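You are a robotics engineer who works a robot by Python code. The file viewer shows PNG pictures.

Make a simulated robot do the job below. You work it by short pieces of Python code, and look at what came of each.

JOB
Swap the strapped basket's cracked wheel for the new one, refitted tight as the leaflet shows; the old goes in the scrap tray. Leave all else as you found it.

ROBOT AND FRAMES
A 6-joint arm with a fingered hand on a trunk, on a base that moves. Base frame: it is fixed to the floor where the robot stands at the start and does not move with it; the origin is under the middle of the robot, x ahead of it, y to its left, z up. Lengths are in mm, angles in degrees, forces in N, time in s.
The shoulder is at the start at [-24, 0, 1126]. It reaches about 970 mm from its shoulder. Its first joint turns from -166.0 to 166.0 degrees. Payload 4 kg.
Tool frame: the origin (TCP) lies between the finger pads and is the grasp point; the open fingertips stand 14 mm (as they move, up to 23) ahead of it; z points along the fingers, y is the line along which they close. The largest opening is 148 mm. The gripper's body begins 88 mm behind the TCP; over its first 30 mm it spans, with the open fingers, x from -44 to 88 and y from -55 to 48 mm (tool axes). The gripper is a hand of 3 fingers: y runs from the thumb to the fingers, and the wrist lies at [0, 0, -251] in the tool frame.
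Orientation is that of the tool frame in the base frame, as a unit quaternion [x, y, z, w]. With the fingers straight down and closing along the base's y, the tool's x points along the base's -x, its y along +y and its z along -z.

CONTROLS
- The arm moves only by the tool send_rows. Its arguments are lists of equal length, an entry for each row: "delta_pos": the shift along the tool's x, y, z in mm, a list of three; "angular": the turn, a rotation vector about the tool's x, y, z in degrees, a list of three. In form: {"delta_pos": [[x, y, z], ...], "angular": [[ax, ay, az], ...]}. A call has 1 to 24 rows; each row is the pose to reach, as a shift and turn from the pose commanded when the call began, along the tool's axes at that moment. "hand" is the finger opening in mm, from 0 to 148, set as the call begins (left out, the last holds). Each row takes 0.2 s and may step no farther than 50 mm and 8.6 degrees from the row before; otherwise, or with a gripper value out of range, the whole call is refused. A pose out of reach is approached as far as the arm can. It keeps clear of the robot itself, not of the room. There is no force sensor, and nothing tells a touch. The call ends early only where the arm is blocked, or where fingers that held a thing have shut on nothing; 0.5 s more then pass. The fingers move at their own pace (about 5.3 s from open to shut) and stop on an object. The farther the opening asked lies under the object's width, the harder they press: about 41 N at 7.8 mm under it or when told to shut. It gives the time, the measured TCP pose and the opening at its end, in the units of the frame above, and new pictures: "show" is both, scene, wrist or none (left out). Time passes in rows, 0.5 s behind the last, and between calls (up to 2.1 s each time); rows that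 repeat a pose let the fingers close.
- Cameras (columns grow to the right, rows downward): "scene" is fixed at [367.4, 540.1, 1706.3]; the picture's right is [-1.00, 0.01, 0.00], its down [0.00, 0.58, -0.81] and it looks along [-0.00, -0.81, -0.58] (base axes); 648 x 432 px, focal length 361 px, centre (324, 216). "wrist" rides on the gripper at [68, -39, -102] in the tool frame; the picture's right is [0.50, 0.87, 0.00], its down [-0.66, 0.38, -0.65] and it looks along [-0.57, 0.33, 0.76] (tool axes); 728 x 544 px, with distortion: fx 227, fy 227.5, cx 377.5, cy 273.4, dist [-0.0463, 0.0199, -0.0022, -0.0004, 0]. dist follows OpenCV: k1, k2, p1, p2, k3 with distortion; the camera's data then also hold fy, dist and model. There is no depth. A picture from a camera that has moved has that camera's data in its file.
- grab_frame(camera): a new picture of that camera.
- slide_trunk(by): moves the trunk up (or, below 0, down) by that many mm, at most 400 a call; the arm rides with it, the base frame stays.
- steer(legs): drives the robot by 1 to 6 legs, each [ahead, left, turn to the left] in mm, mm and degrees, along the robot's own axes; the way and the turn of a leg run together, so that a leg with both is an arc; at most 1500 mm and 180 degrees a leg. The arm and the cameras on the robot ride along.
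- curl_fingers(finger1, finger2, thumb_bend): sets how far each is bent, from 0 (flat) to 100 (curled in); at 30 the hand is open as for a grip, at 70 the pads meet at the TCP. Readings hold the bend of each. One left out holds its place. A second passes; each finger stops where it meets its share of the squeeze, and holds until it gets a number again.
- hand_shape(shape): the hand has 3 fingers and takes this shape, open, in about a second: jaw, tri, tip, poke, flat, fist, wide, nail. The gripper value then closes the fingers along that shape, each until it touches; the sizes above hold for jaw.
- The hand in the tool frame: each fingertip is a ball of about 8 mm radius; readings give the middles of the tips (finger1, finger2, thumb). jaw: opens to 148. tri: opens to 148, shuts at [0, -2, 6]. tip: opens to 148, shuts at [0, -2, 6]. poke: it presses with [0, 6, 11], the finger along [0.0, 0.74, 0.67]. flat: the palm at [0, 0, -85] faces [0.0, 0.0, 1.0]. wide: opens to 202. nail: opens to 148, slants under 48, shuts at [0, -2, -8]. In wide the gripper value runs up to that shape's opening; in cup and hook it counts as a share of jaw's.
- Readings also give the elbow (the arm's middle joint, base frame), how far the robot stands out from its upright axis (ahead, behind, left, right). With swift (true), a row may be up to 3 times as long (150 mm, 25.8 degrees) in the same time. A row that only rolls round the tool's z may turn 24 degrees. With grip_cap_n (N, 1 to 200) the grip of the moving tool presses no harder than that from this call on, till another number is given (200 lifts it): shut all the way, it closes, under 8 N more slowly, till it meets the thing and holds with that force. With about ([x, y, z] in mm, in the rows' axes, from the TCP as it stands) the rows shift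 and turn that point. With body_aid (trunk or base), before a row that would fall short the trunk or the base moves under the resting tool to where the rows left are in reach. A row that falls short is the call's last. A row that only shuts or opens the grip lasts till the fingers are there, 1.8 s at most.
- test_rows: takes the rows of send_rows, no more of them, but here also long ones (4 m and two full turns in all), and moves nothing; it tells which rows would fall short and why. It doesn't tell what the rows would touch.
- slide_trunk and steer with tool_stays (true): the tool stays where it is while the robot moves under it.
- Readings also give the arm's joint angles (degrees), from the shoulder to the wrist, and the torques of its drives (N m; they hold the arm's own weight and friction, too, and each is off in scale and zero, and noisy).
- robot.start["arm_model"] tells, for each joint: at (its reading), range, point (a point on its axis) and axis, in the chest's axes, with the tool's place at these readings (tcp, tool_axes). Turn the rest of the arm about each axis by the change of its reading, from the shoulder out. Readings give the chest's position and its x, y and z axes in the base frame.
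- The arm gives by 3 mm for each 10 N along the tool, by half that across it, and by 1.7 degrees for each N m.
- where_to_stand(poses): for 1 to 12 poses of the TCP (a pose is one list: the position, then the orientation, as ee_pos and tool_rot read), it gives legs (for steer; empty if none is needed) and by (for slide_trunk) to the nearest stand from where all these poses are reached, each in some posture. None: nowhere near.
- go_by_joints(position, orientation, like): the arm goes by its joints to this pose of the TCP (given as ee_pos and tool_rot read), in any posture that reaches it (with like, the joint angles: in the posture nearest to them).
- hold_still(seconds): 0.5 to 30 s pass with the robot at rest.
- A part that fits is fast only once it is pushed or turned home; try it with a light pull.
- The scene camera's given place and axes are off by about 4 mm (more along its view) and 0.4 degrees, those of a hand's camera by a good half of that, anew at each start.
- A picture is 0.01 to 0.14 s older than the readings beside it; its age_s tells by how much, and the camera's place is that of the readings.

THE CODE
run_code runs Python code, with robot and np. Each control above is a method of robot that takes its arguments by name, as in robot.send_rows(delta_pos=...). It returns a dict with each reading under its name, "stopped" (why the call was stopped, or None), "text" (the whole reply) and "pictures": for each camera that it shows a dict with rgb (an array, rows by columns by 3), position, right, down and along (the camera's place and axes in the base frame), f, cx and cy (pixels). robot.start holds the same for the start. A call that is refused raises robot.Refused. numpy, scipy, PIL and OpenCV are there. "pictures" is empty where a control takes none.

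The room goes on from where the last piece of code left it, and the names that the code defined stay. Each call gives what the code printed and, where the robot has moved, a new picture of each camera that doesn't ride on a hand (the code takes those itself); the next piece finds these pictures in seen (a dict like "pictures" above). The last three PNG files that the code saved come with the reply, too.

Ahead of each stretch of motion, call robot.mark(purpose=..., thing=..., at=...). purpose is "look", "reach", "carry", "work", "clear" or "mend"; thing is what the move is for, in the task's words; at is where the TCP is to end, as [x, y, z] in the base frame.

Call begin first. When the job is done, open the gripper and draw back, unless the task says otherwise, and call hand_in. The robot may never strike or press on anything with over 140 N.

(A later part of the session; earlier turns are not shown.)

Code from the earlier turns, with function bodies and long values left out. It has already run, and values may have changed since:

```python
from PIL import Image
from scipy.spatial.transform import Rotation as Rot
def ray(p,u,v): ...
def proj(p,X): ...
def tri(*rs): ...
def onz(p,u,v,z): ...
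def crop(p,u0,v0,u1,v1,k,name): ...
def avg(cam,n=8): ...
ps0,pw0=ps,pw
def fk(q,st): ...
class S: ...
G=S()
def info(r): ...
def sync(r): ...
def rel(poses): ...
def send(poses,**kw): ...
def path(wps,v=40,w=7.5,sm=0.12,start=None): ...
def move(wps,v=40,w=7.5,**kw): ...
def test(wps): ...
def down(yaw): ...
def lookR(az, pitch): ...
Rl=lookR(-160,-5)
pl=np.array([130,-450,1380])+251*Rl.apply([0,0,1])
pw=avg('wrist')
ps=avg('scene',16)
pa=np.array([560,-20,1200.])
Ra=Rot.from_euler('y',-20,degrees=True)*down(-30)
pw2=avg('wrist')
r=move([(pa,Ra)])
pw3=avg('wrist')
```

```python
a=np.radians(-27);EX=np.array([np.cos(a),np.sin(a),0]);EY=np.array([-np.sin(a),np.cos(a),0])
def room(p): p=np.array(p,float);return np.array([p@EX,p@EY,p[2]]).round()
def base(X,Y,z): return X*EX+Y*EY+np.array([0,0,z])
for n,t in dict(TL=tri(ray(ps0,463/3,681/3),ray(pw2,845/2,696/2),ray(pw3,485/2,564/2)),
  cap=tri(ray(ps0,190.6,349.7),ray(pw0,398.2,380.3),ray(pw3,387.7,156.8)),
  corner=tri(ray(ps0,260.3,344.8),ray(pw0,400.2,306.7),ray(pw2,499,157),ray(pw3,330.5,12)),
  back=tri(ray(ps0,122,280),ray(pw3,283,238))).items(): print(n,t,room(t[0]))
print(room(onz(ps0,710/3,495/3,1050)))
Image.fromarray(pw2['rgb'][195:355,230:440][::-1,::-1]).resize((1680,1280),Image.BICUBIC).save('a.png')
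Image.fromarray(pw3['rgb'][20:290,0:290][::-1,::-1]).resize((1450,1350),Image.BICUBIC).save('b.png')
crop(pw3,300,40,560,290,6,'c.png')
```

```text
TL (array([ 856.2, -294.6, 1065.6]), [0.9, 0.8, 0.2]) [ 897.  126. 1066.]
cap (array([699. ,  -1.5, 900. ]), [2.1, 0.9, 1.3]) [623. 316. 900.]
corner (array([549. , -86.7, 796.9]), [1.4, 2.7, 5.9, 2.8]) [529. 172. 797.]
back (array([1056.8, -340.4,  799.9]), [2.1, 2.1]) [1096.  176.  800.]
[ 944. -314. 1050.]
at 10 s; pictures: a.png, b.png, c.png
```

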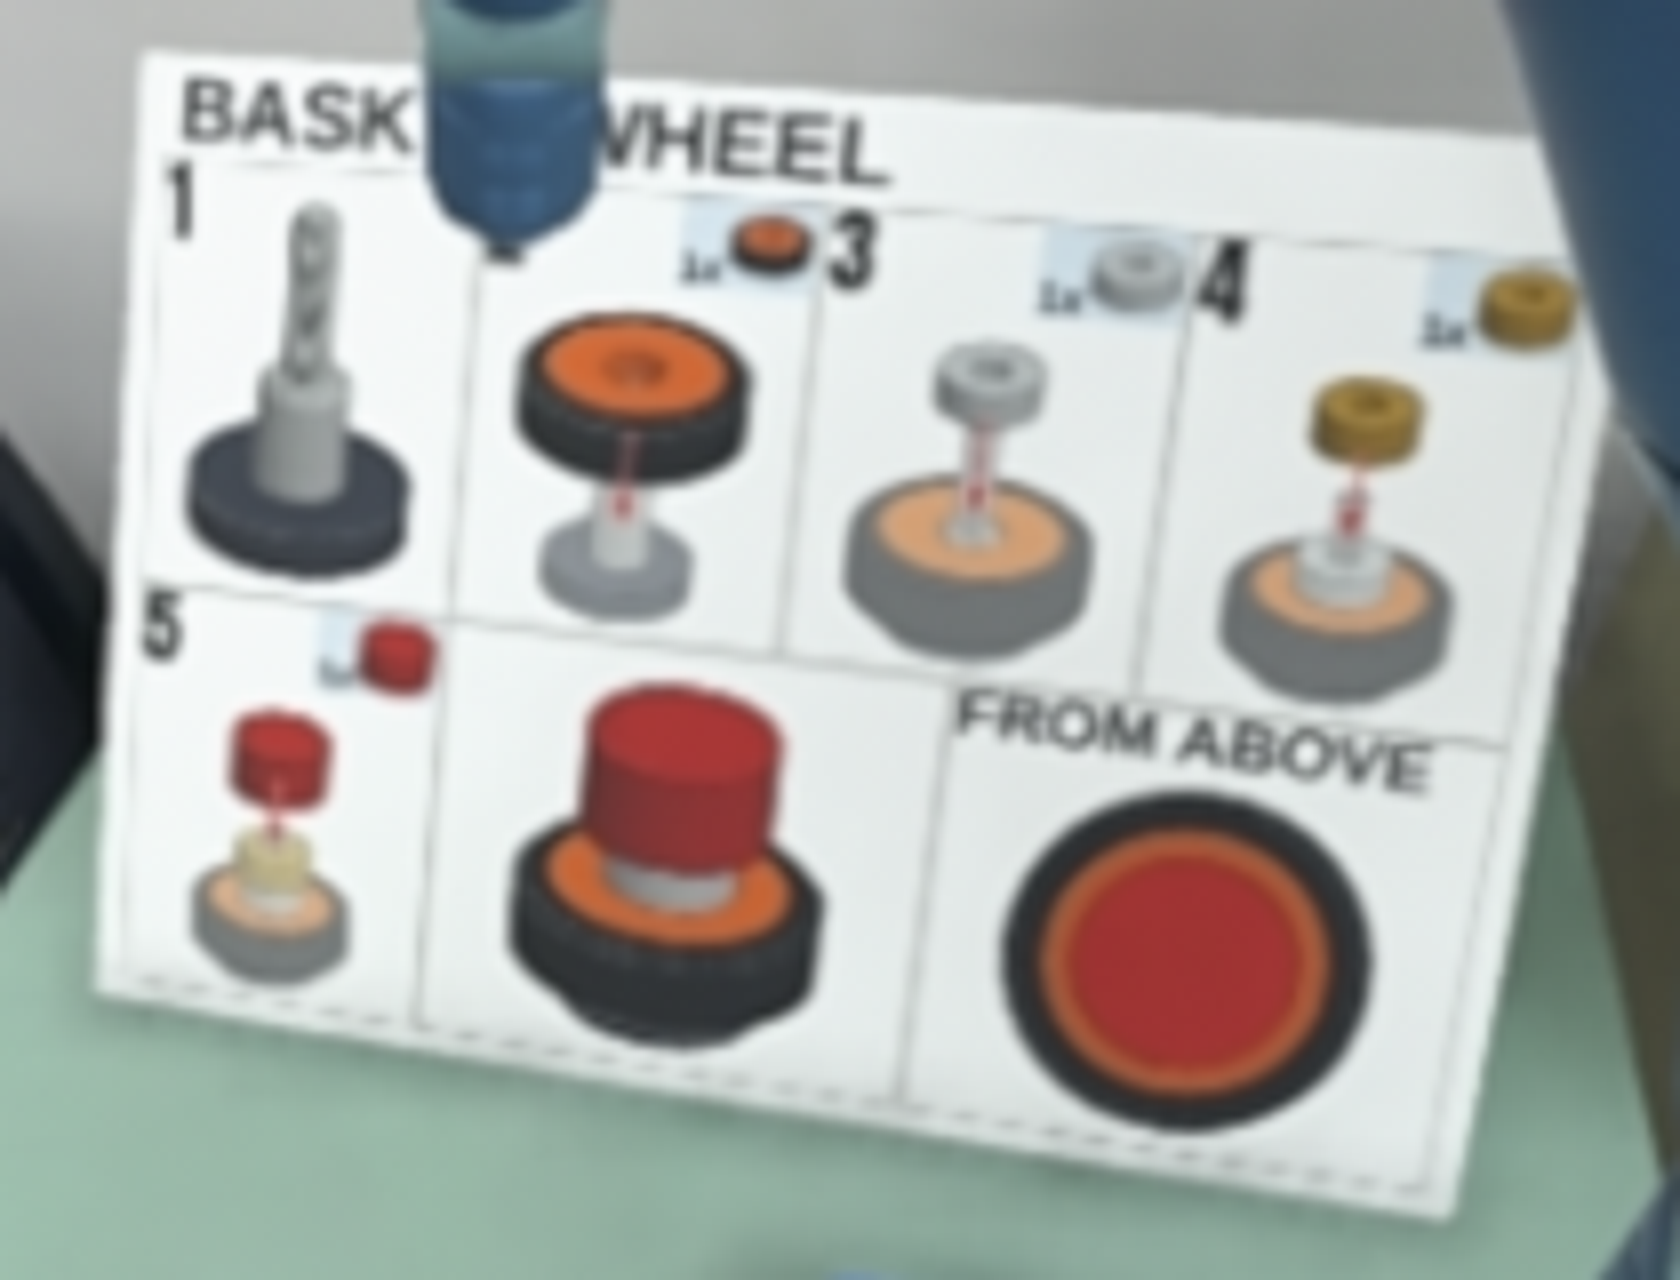

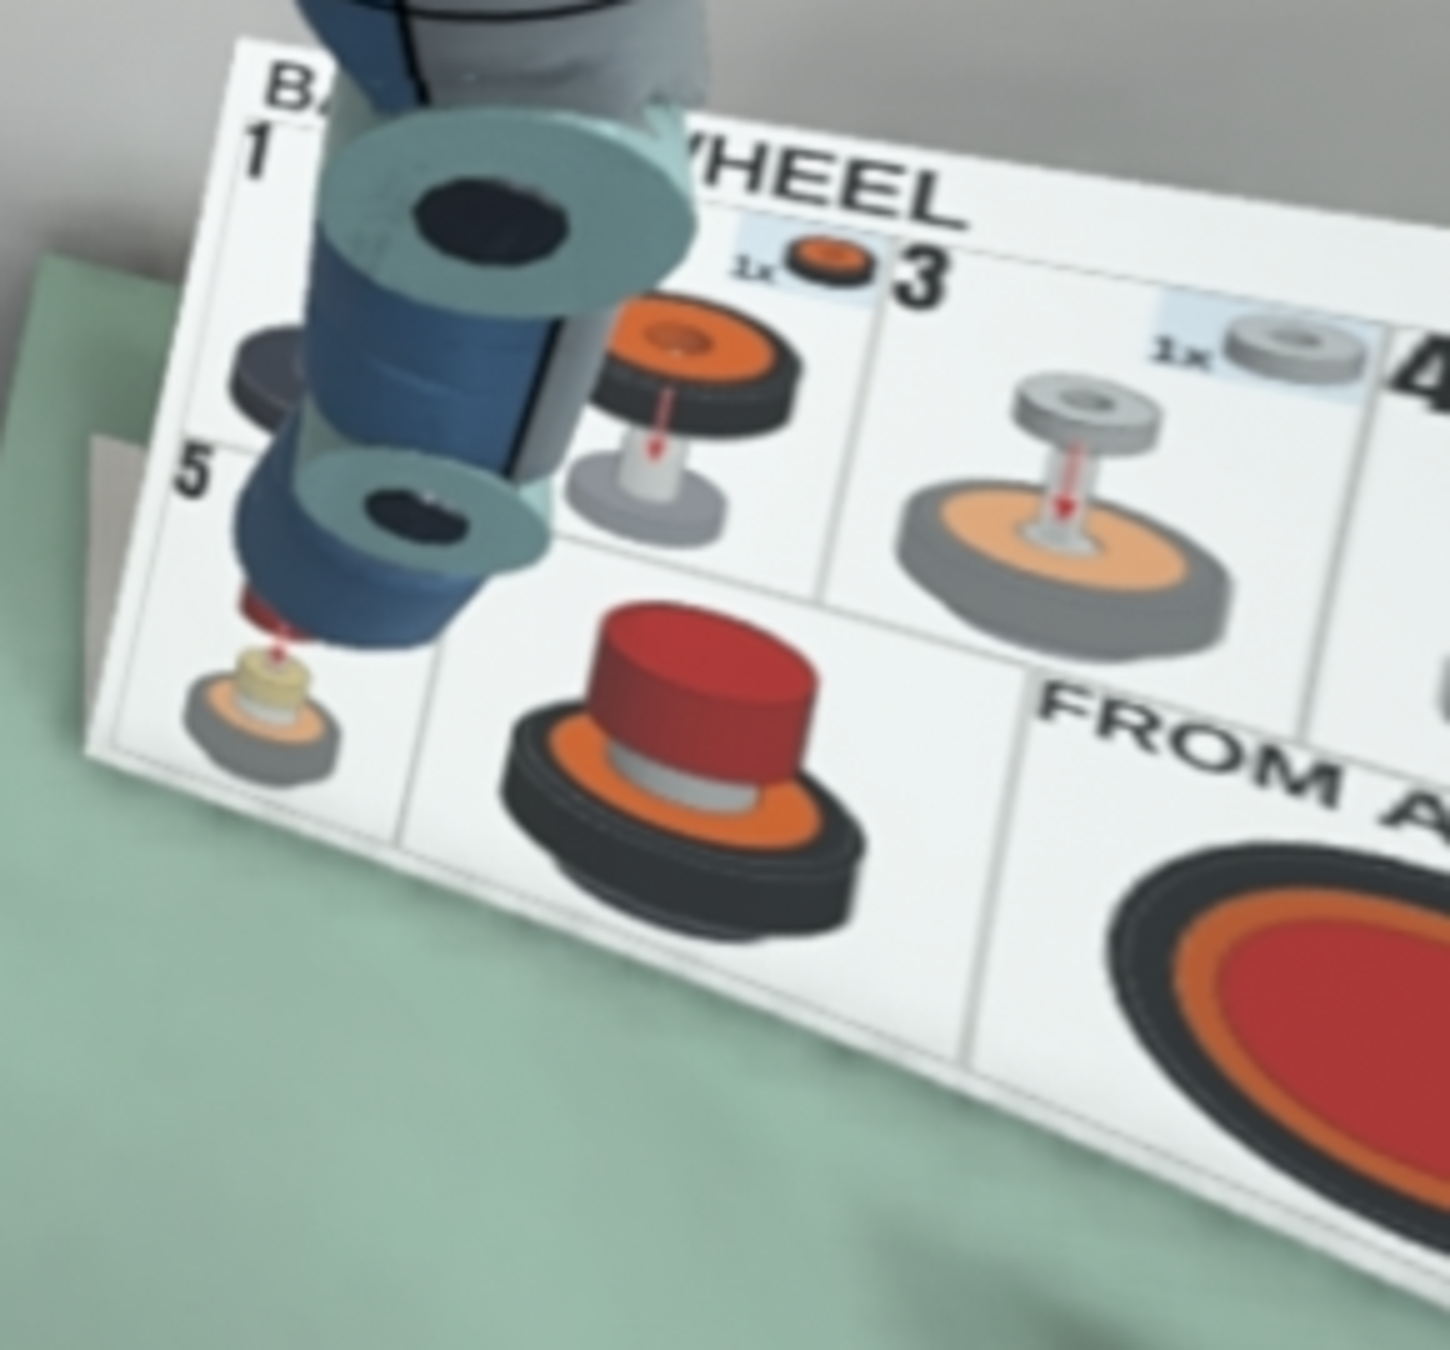

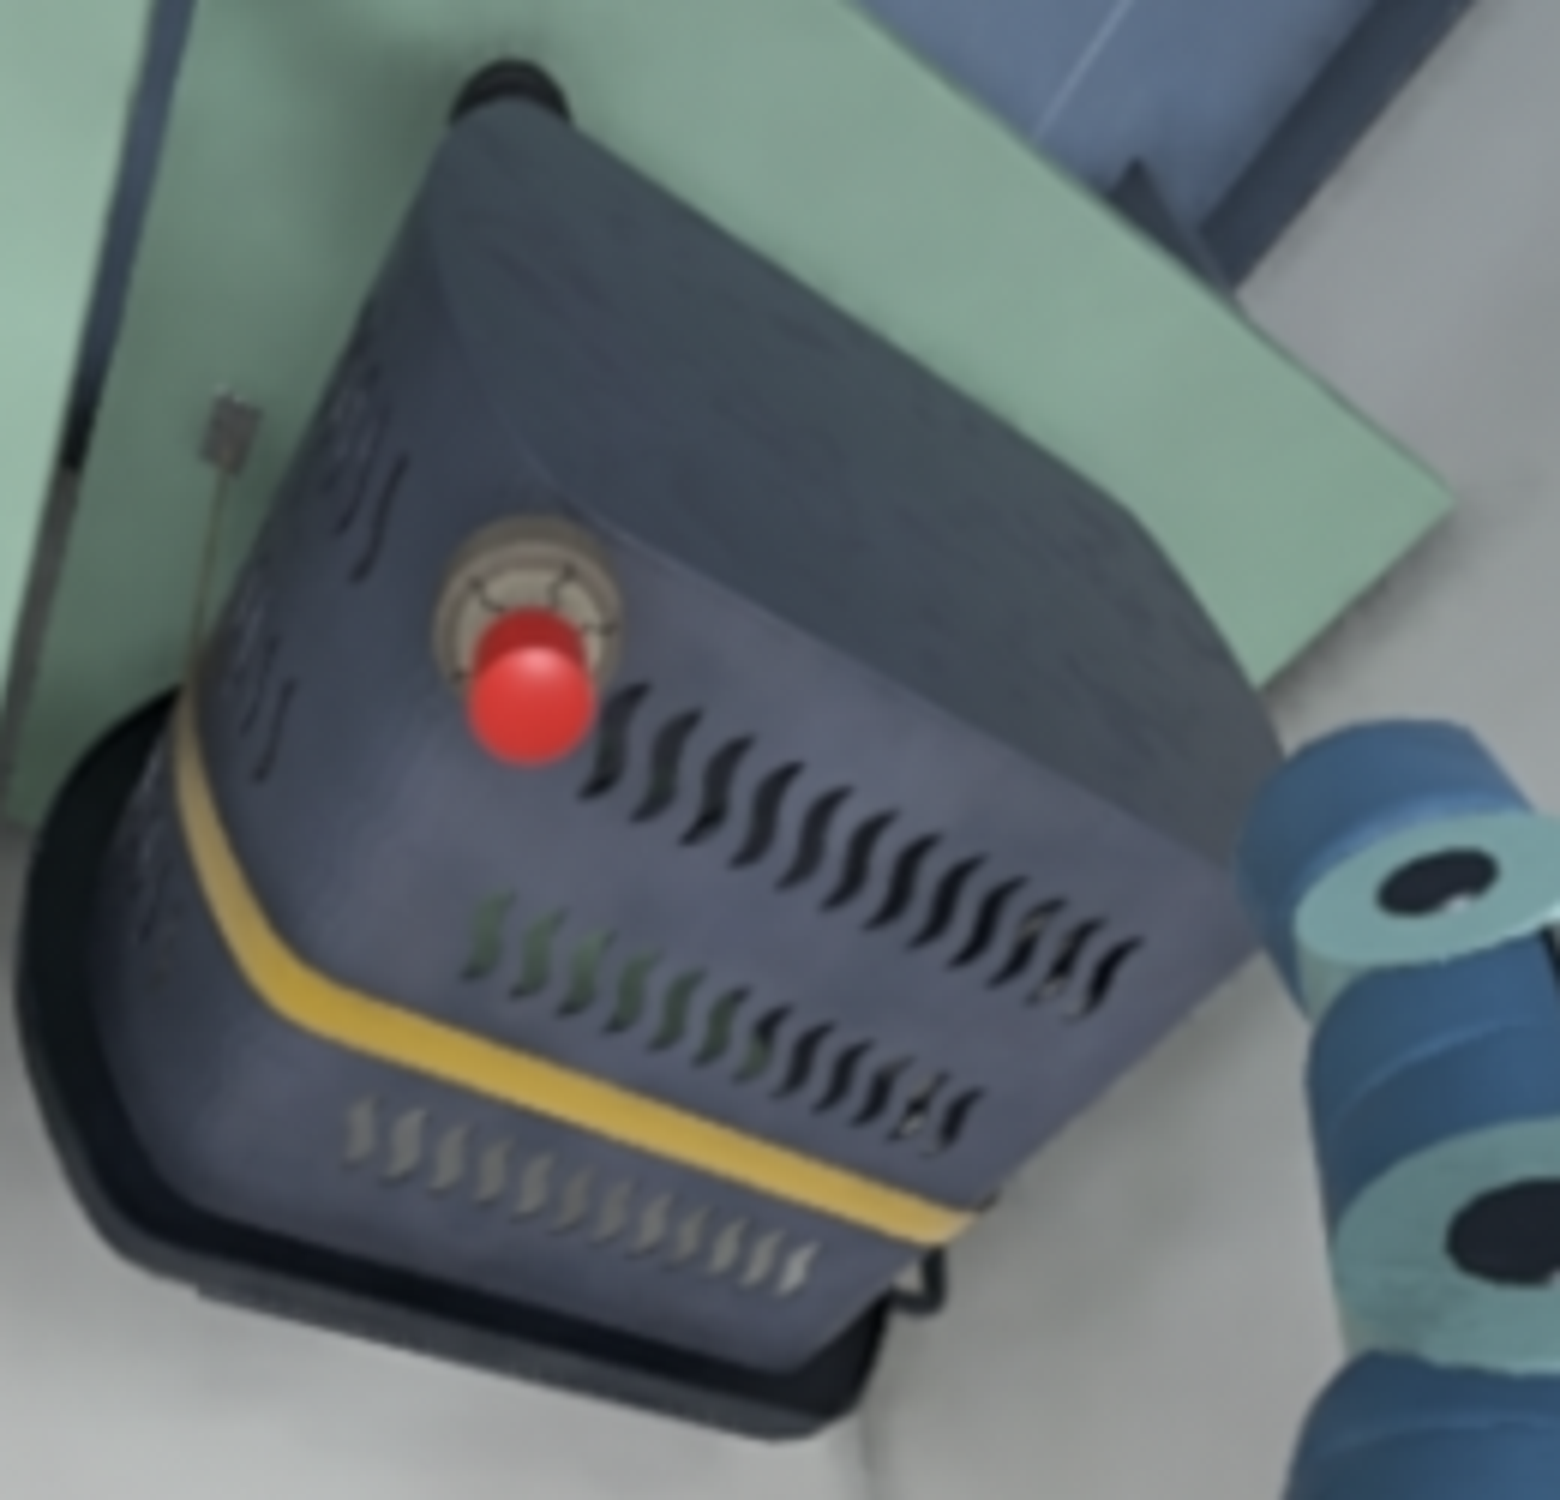

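```python
robot.mark(purpose='reach',thing='cracked wheel (its cap)',at=[710,-95,1200])
r=robot.steer(legs=[[150,-75,0]]);info(r);sync(r)
pb=base(980,-40,1215);Rb=lookR(-27,-30)
pm=base(850,90,1215);Rm=Rot.from_rotvec(-EY*np.radians(40))*down(-135)
test(path([(pm,Rm),(pb,Rb)],w=8.4)[:24]);print(len(path([(pm,Rm),(pb,Rb)],w=8.4)))
```

```text
{'stopped': None, 'time_s': 11.5, 'ee_pos': [710.2, -94.8, 1201.4], 'tool_rot': [0.257, 0.951, 0.045, 0.168], 'grip_width': 148.0, 'fingertips': [[71.8, 41.4, 5.7], [-70.6, 41.3, 6.5], [0.0, -81.9, 6.4]], 'joint angles': [2.5, 10.7, 0.0, 83.7, 1.3, 58.0, -62.7], 'joint torques': [-0.36, -15.69, 0.16, -7.28, 0.13, -0.43, 0.03], 'robot x, y, heading': [147.6, -77.6, 0.0]}
would fall short: row 23 (row 23: the arm is stretched; short by 11.0 mm and 257.0 degrees; another posture of the arm reaches the last pose; with body_aid the robot looks for a place from which the rows are in reach)
fingertips at the last pose, as now bent (base frame): [[852.0, -530.0, 1257.0], [807.0, -459.0, 1143.0], [898.0, -398.0, 1235.0]]
26
at 11 s; pictures: scene
```

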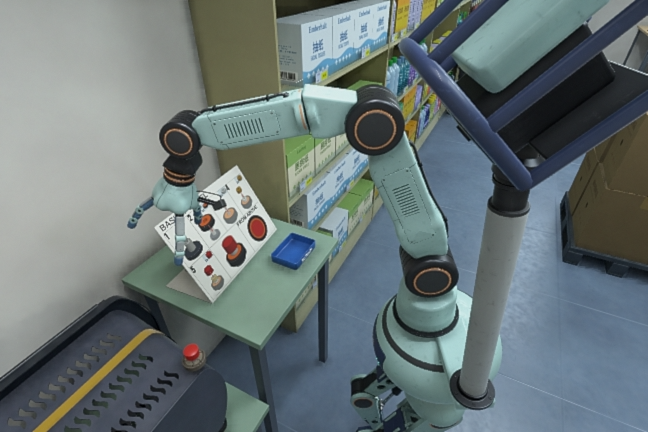

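```python
pw4=avg('wrist')
pb=base(935,70,1185);Rb=Rot.from_rotvec(-EY*np.radians(42))*down(-195)
pm=base(830,150,1210);Rm=Rot.from_rotvec(-EY*np.radians(32))*down(-112)
P=path([(pm,Rm),(pb,Rb)],w=8.4);print(len(P))
t=robot.test_rows(**rel(P))['text'];print(t)
if t.startswith('every'):
    robot.mark(purpose='look',thing='new wheel',at=pb.round().tolist())
    r=send(P);info(r)
    pw5=avg('wrist');crop(pw5,0,0,728,544,2,'b.png')
crop(pw4,0,0,728,544,2,'a.png')
```

```text
21
every row is in reach
fingertips at the last pose, as now bent (base frame): [[908.0, -413.0, 1233.0], [803.0, -393.0, 1140.0], [893.0, -287.0, 1169.0]]
{'stopped': None, 'time_s': 16.2, 'ee_pos': [864.5, -362.8, 1185.1], 'tool_rot': [0.925, -0.123, 0.339, 0.119], 'grip_width': 148.0, 'fingertips': [[71.8, 41.4, 5.7], [-70.6, 41.3, 6.5], [0.0, -81.9, 6.4]], 'joint angles': [21.0, 35.0, 0.0, 55.4, -3.3, 40.7, 87.0], 'joint torques': [0.92, -23.26, 0.15, -7.97, 0.07, -0.76, 0.03], 'robot x, y, heading': [148.0, -77.7, 0.0]}
at 16 s; pictures: scene, b.png, a.png
```

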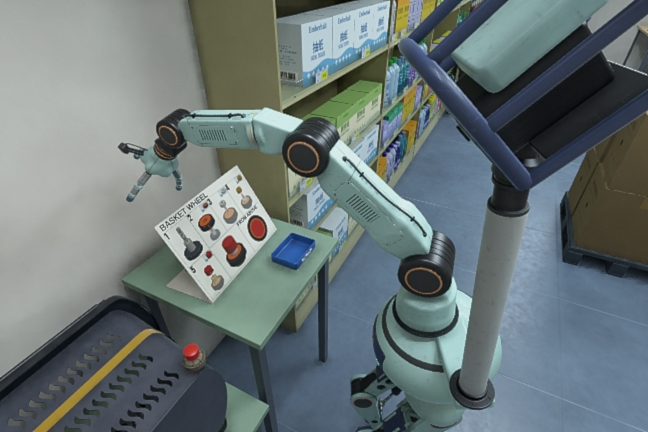

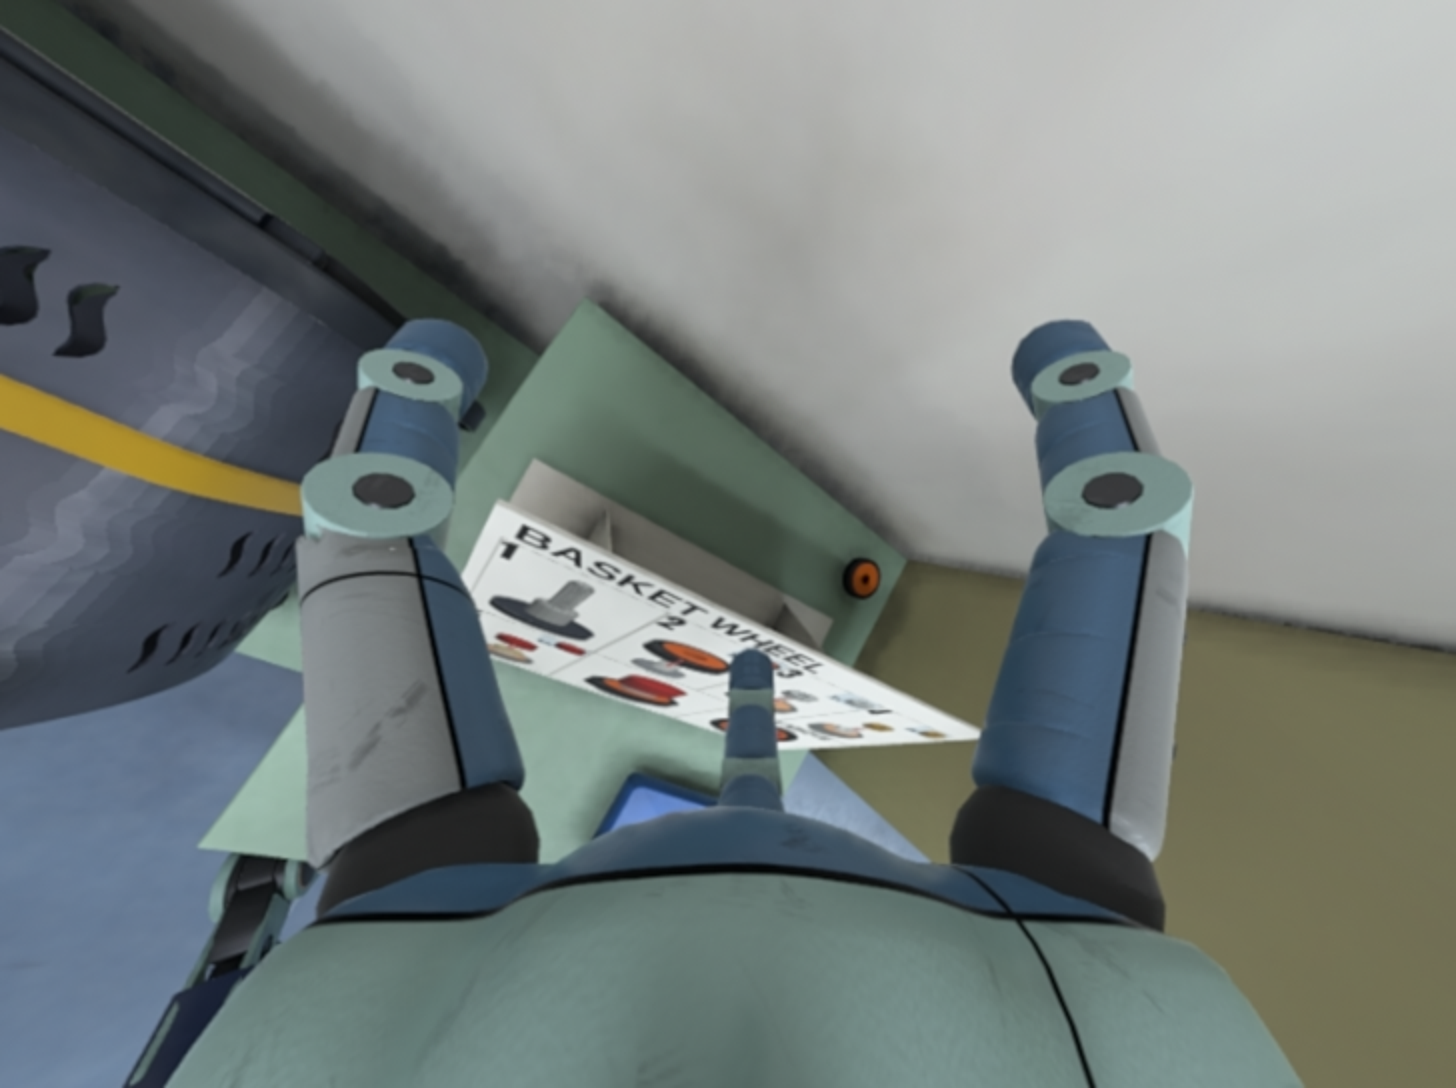

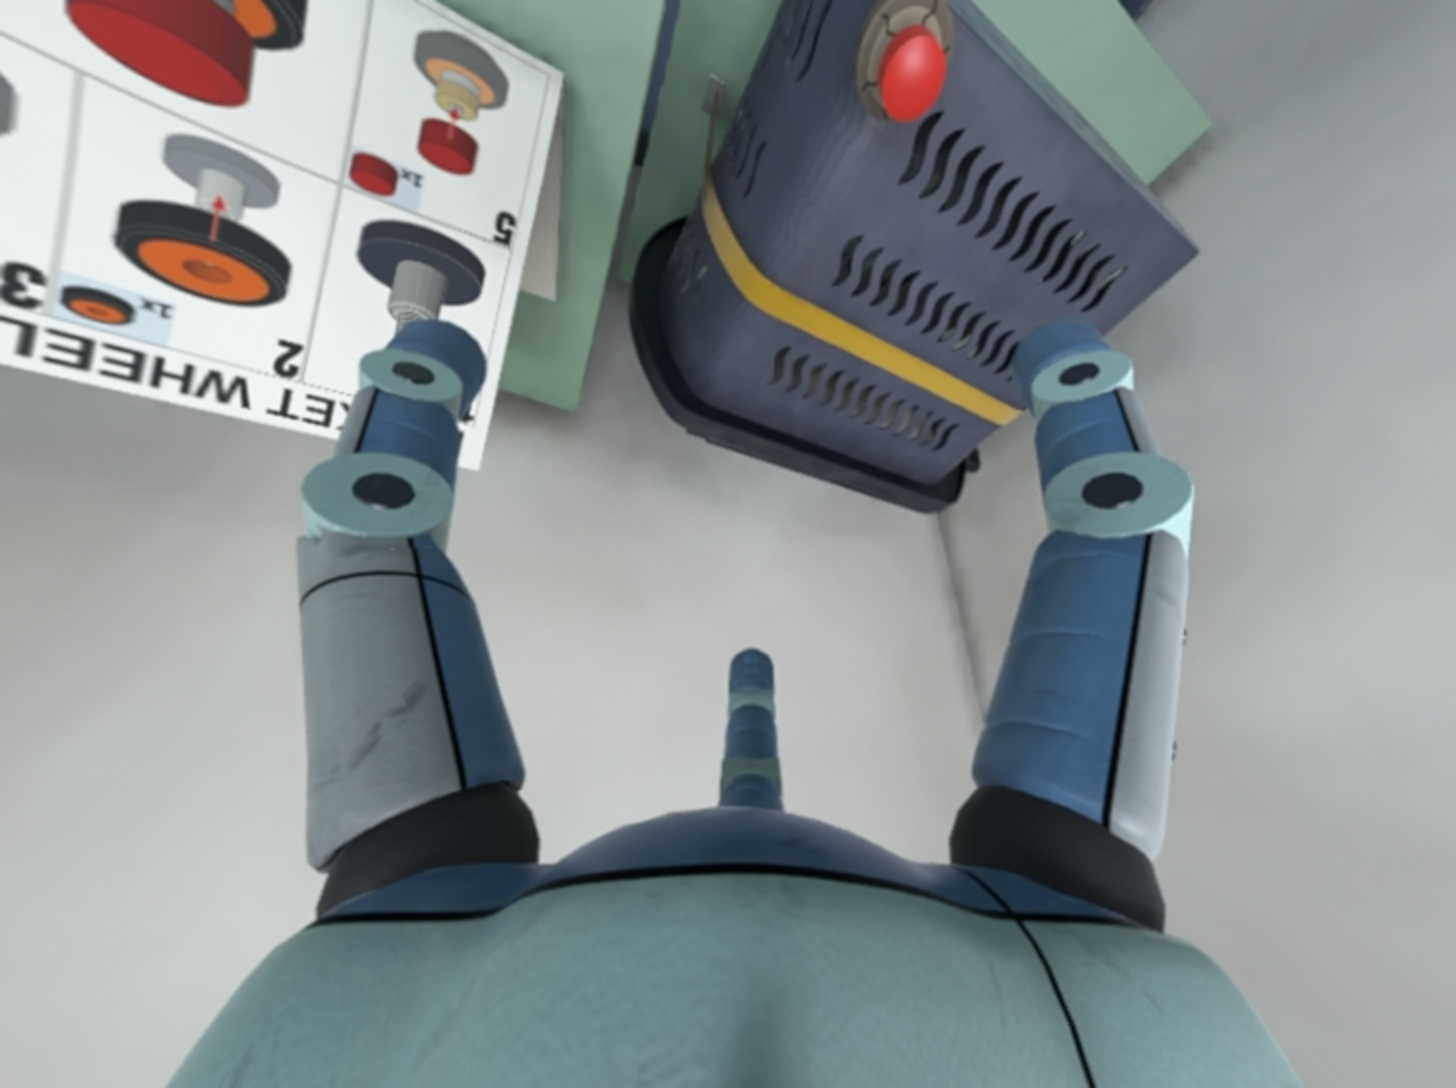

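```python
crop(pw5,380,255,510,385,10,'a.png')
print(room(pw5['position']))
print('wheel',room(onz(pw5,865/2,579/2,816)))
print('corner BR',room(onz(pw5,907/2,561/2,800)),'BL',room(onz(pw5,588/2,297/2,800)),'FL',room(onz(pw5,199/2,848/2,800)))
t=tri(ray(pw5,907/2,561/2),ray(pw0,94/4,1053/4));print('BR',room(t[0]),t)
print('base of leaflet',room(onz(pw5,533/2,458/2,802)),room(onz(pw5,832/2,622/2,802)))
t=tri(ray(pw5,983/2,736/2),ray(ps0,710/3,495/3));print('TR',room(t[0]),t)
t=tri(ray(pw5,497/2,501/2),ray(ps0,463/3,681/3),ray(pw4,240,235));print('TL',room(t[0]),t)
print('bottom',room(onz(pw2,517/2,406/2,802)),room(onz(pw2,856/2,461/2,802)))
print('shelf front edge',[room(onz(ps0,888/3,995/3,0))])
def onY(p,u,v,Y):
    o,d=ray(p,u,v);return o+d*(Y-o@EY)/(d@EY)
for Y in (-380,-400,-420):
    print(Y,[room(onY(pw5,u/2,v/2,Y)) for u,v in [(920,564),(1200,612),(1440,653)]],[room(onY(ps0,u/3,v/3,Y)) for u,v in [(570,10),(660,510),(822,10),(865,650)]],[room(onY(pw2,u/2,v/2,Y)) for u,v in [(10,870),(290,560)]])
print(G.st['stands out'],G.st['chest position'],G.st['chest axes'],G.st['trunk travel left (down, up)'])
```

```text
[ 910.  122. 1301.]
wheel [1039. -290.  816.]
corner BR [1105. -359.  800.] BL [1106.  176.  800.] FL [526. 175. 800.]
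BR [1107. -365.  796.] (array([ 820.7, -828.2,  796.3]), [1.9, 1.9])
base of leaflet [940. 135. 802.] [ 965. -286.  802.]
TR [ 924. -291. 1061.] (array([ 691.7, -678.7, 1061.2]), [3.9, 3.9])
TL [ 898.  127. 1065.] (array([ 857.8, -294.2, 1065. ]), [3.4, 1.9, 1.9])
bottom [ 779. -304.  802.] [749. 117. 802.]
shelf front edge [array([ 788., -407.,    0.])]
-380 [array([1112., -380.,  806.]), array([1115., -380., 1134.]), array([1116., -380., 1246.])] [array([1093., -380., 1579.]), array([1100., -380.,  958.]), array([ 764., -380., 1593.]), array([ 767., -380.,  818.])] [array([ 749., -380., 1236.]), array([ 751., -380., 1064.])]
-400 [array([1120., -400.,  786.]), array([1124., -400., 1128.]), array([1124., -400., 1244.])] [array([1113., -400., 1576.]), array([1120., -400.,  943.]), array([ 777., -400., 1590.]), array([ 780., -400.,  801.])] [array([ 777., -400., 1233.]), array([ 779., -400., 1047.])]
-420 [array([1128., -420.,  766.]), array([1132., -420., 1121.]), array([1132., -420., 1242.])] [array([1132., -420., 1574.]), array([1140., -420.,  929.]), array([ 790., -420., 1588.]), array([ 793., -420.,  784.])] [array([ 805., -420., 1231.]), array([ 807., -420., 1030.])]
[772.0, 277.0, 335.0, 352.0] [94.5, -75.2, 1129.8] [[0.9914, 0.0, -0.1312], [0.0, 1.0, -0.0001], [0.1312, 0.0001, 0.9914]] [-276.0, 41.0]
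at 16 s; pictures: a.png
```

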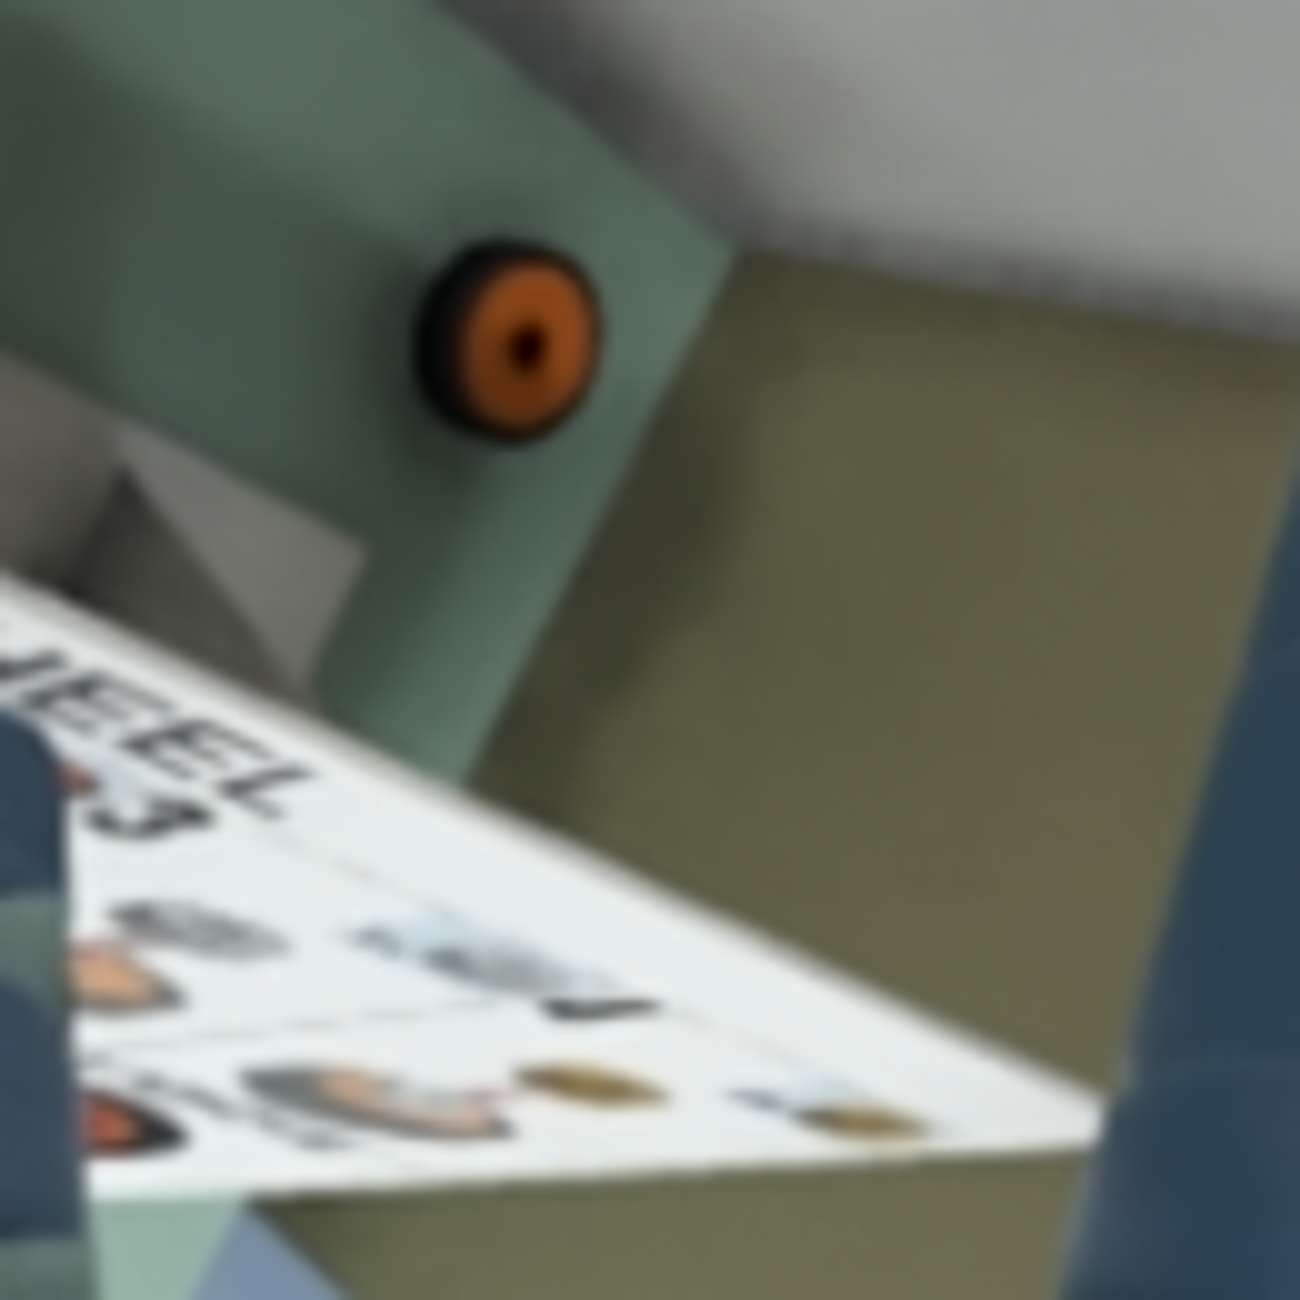

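```python
ps5=avg('scene')
def ony(p,u,v,y):
    o,d=ray(p,u,v);return (o+d*(y-o[1])/d[1]).round()
print('pelvis front',[ony(ps0,u/3,v/3,0) for u,v in [(1305,1005),(1291,1050),(1296,1110),(1320,1180)]])
print('pelvis wrist',[ony(pw0,u/2,v/2,0) for u,v in [(1270,100),(1253,160),(1262,230)]])
print('knee',[ony(pw0,u/2,v/2,y) for u,v,y in [(1030,100,-90),(1130,215,90)]],'feet',onz(pw0,890/2,150/2,10),onz(pw0,965/2,232/2,10))
print(tri(ray(ps0,1225/3,1272/3),ray(pw0,1040/2,240/2)))
ps5s=dict(ps5);ps5s['position']=ps5['position']-np.array([149.3,-74.3,-0.7])
print('cage',tri(ray(ps0,552,62),ray(ps5s,402,45)))
crop(ps5,100,90,420,250,6,'a.png')
crop(ps5,340,230,540,432,6,'b.png')
crop(ps0,310,70,540,250,8,'c.png')
print([p.round() for p in fk(G.st['joint angles'],G.st)[2]])
for tilt in (0,8):
    Rg=Rot.from_rotvec(-EY*np.radians(tilt))*down(-147)
    print(robot.where_to_stand(poses=[base(1039,-290,816).tolist()+Rg.as_quat().tolist()])['text'])
```

```text
pelvis front [array([ 95.,   0., 960.]), array([ 96.,   0., 899.]), array([ 76.,   0., 808.]), array([ 32.,   0., 689.])]
pelvis wrist [array([-31.,   0., 646.]), array([  8.,   0., 687.]), array([ 52.,   0., 757.])]
knee [array([ -6., -90., 411.]), array([ 12.,  90., 463.])] feet [  61.5 -129.3   10. ] [82.2 96.4 10. ]
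(array([ 94.3,  -4. , 495.7]), [1.6, 1.6])
cage (array([ 119.1,  127.8, 1615. ]), [2.0, 2.0])
[array([102., -75., 960.]), array([ 124.,  -75., 1126.]), array([ 196.,  -98., 1209.]), array([ 389., -163., 1378.]), array([ 497., -203., 1401.]), array([ 714., -287., 1371.]), array([ 756., -309., 1319.])]
legs: [[0.0, -750.0, 0.0]]
by: 0.0
legs: [[0.0, -750.0, 0.0]]
by: 0.0
at 16 s; pictures: scene, a.png, b.png, c.png
```

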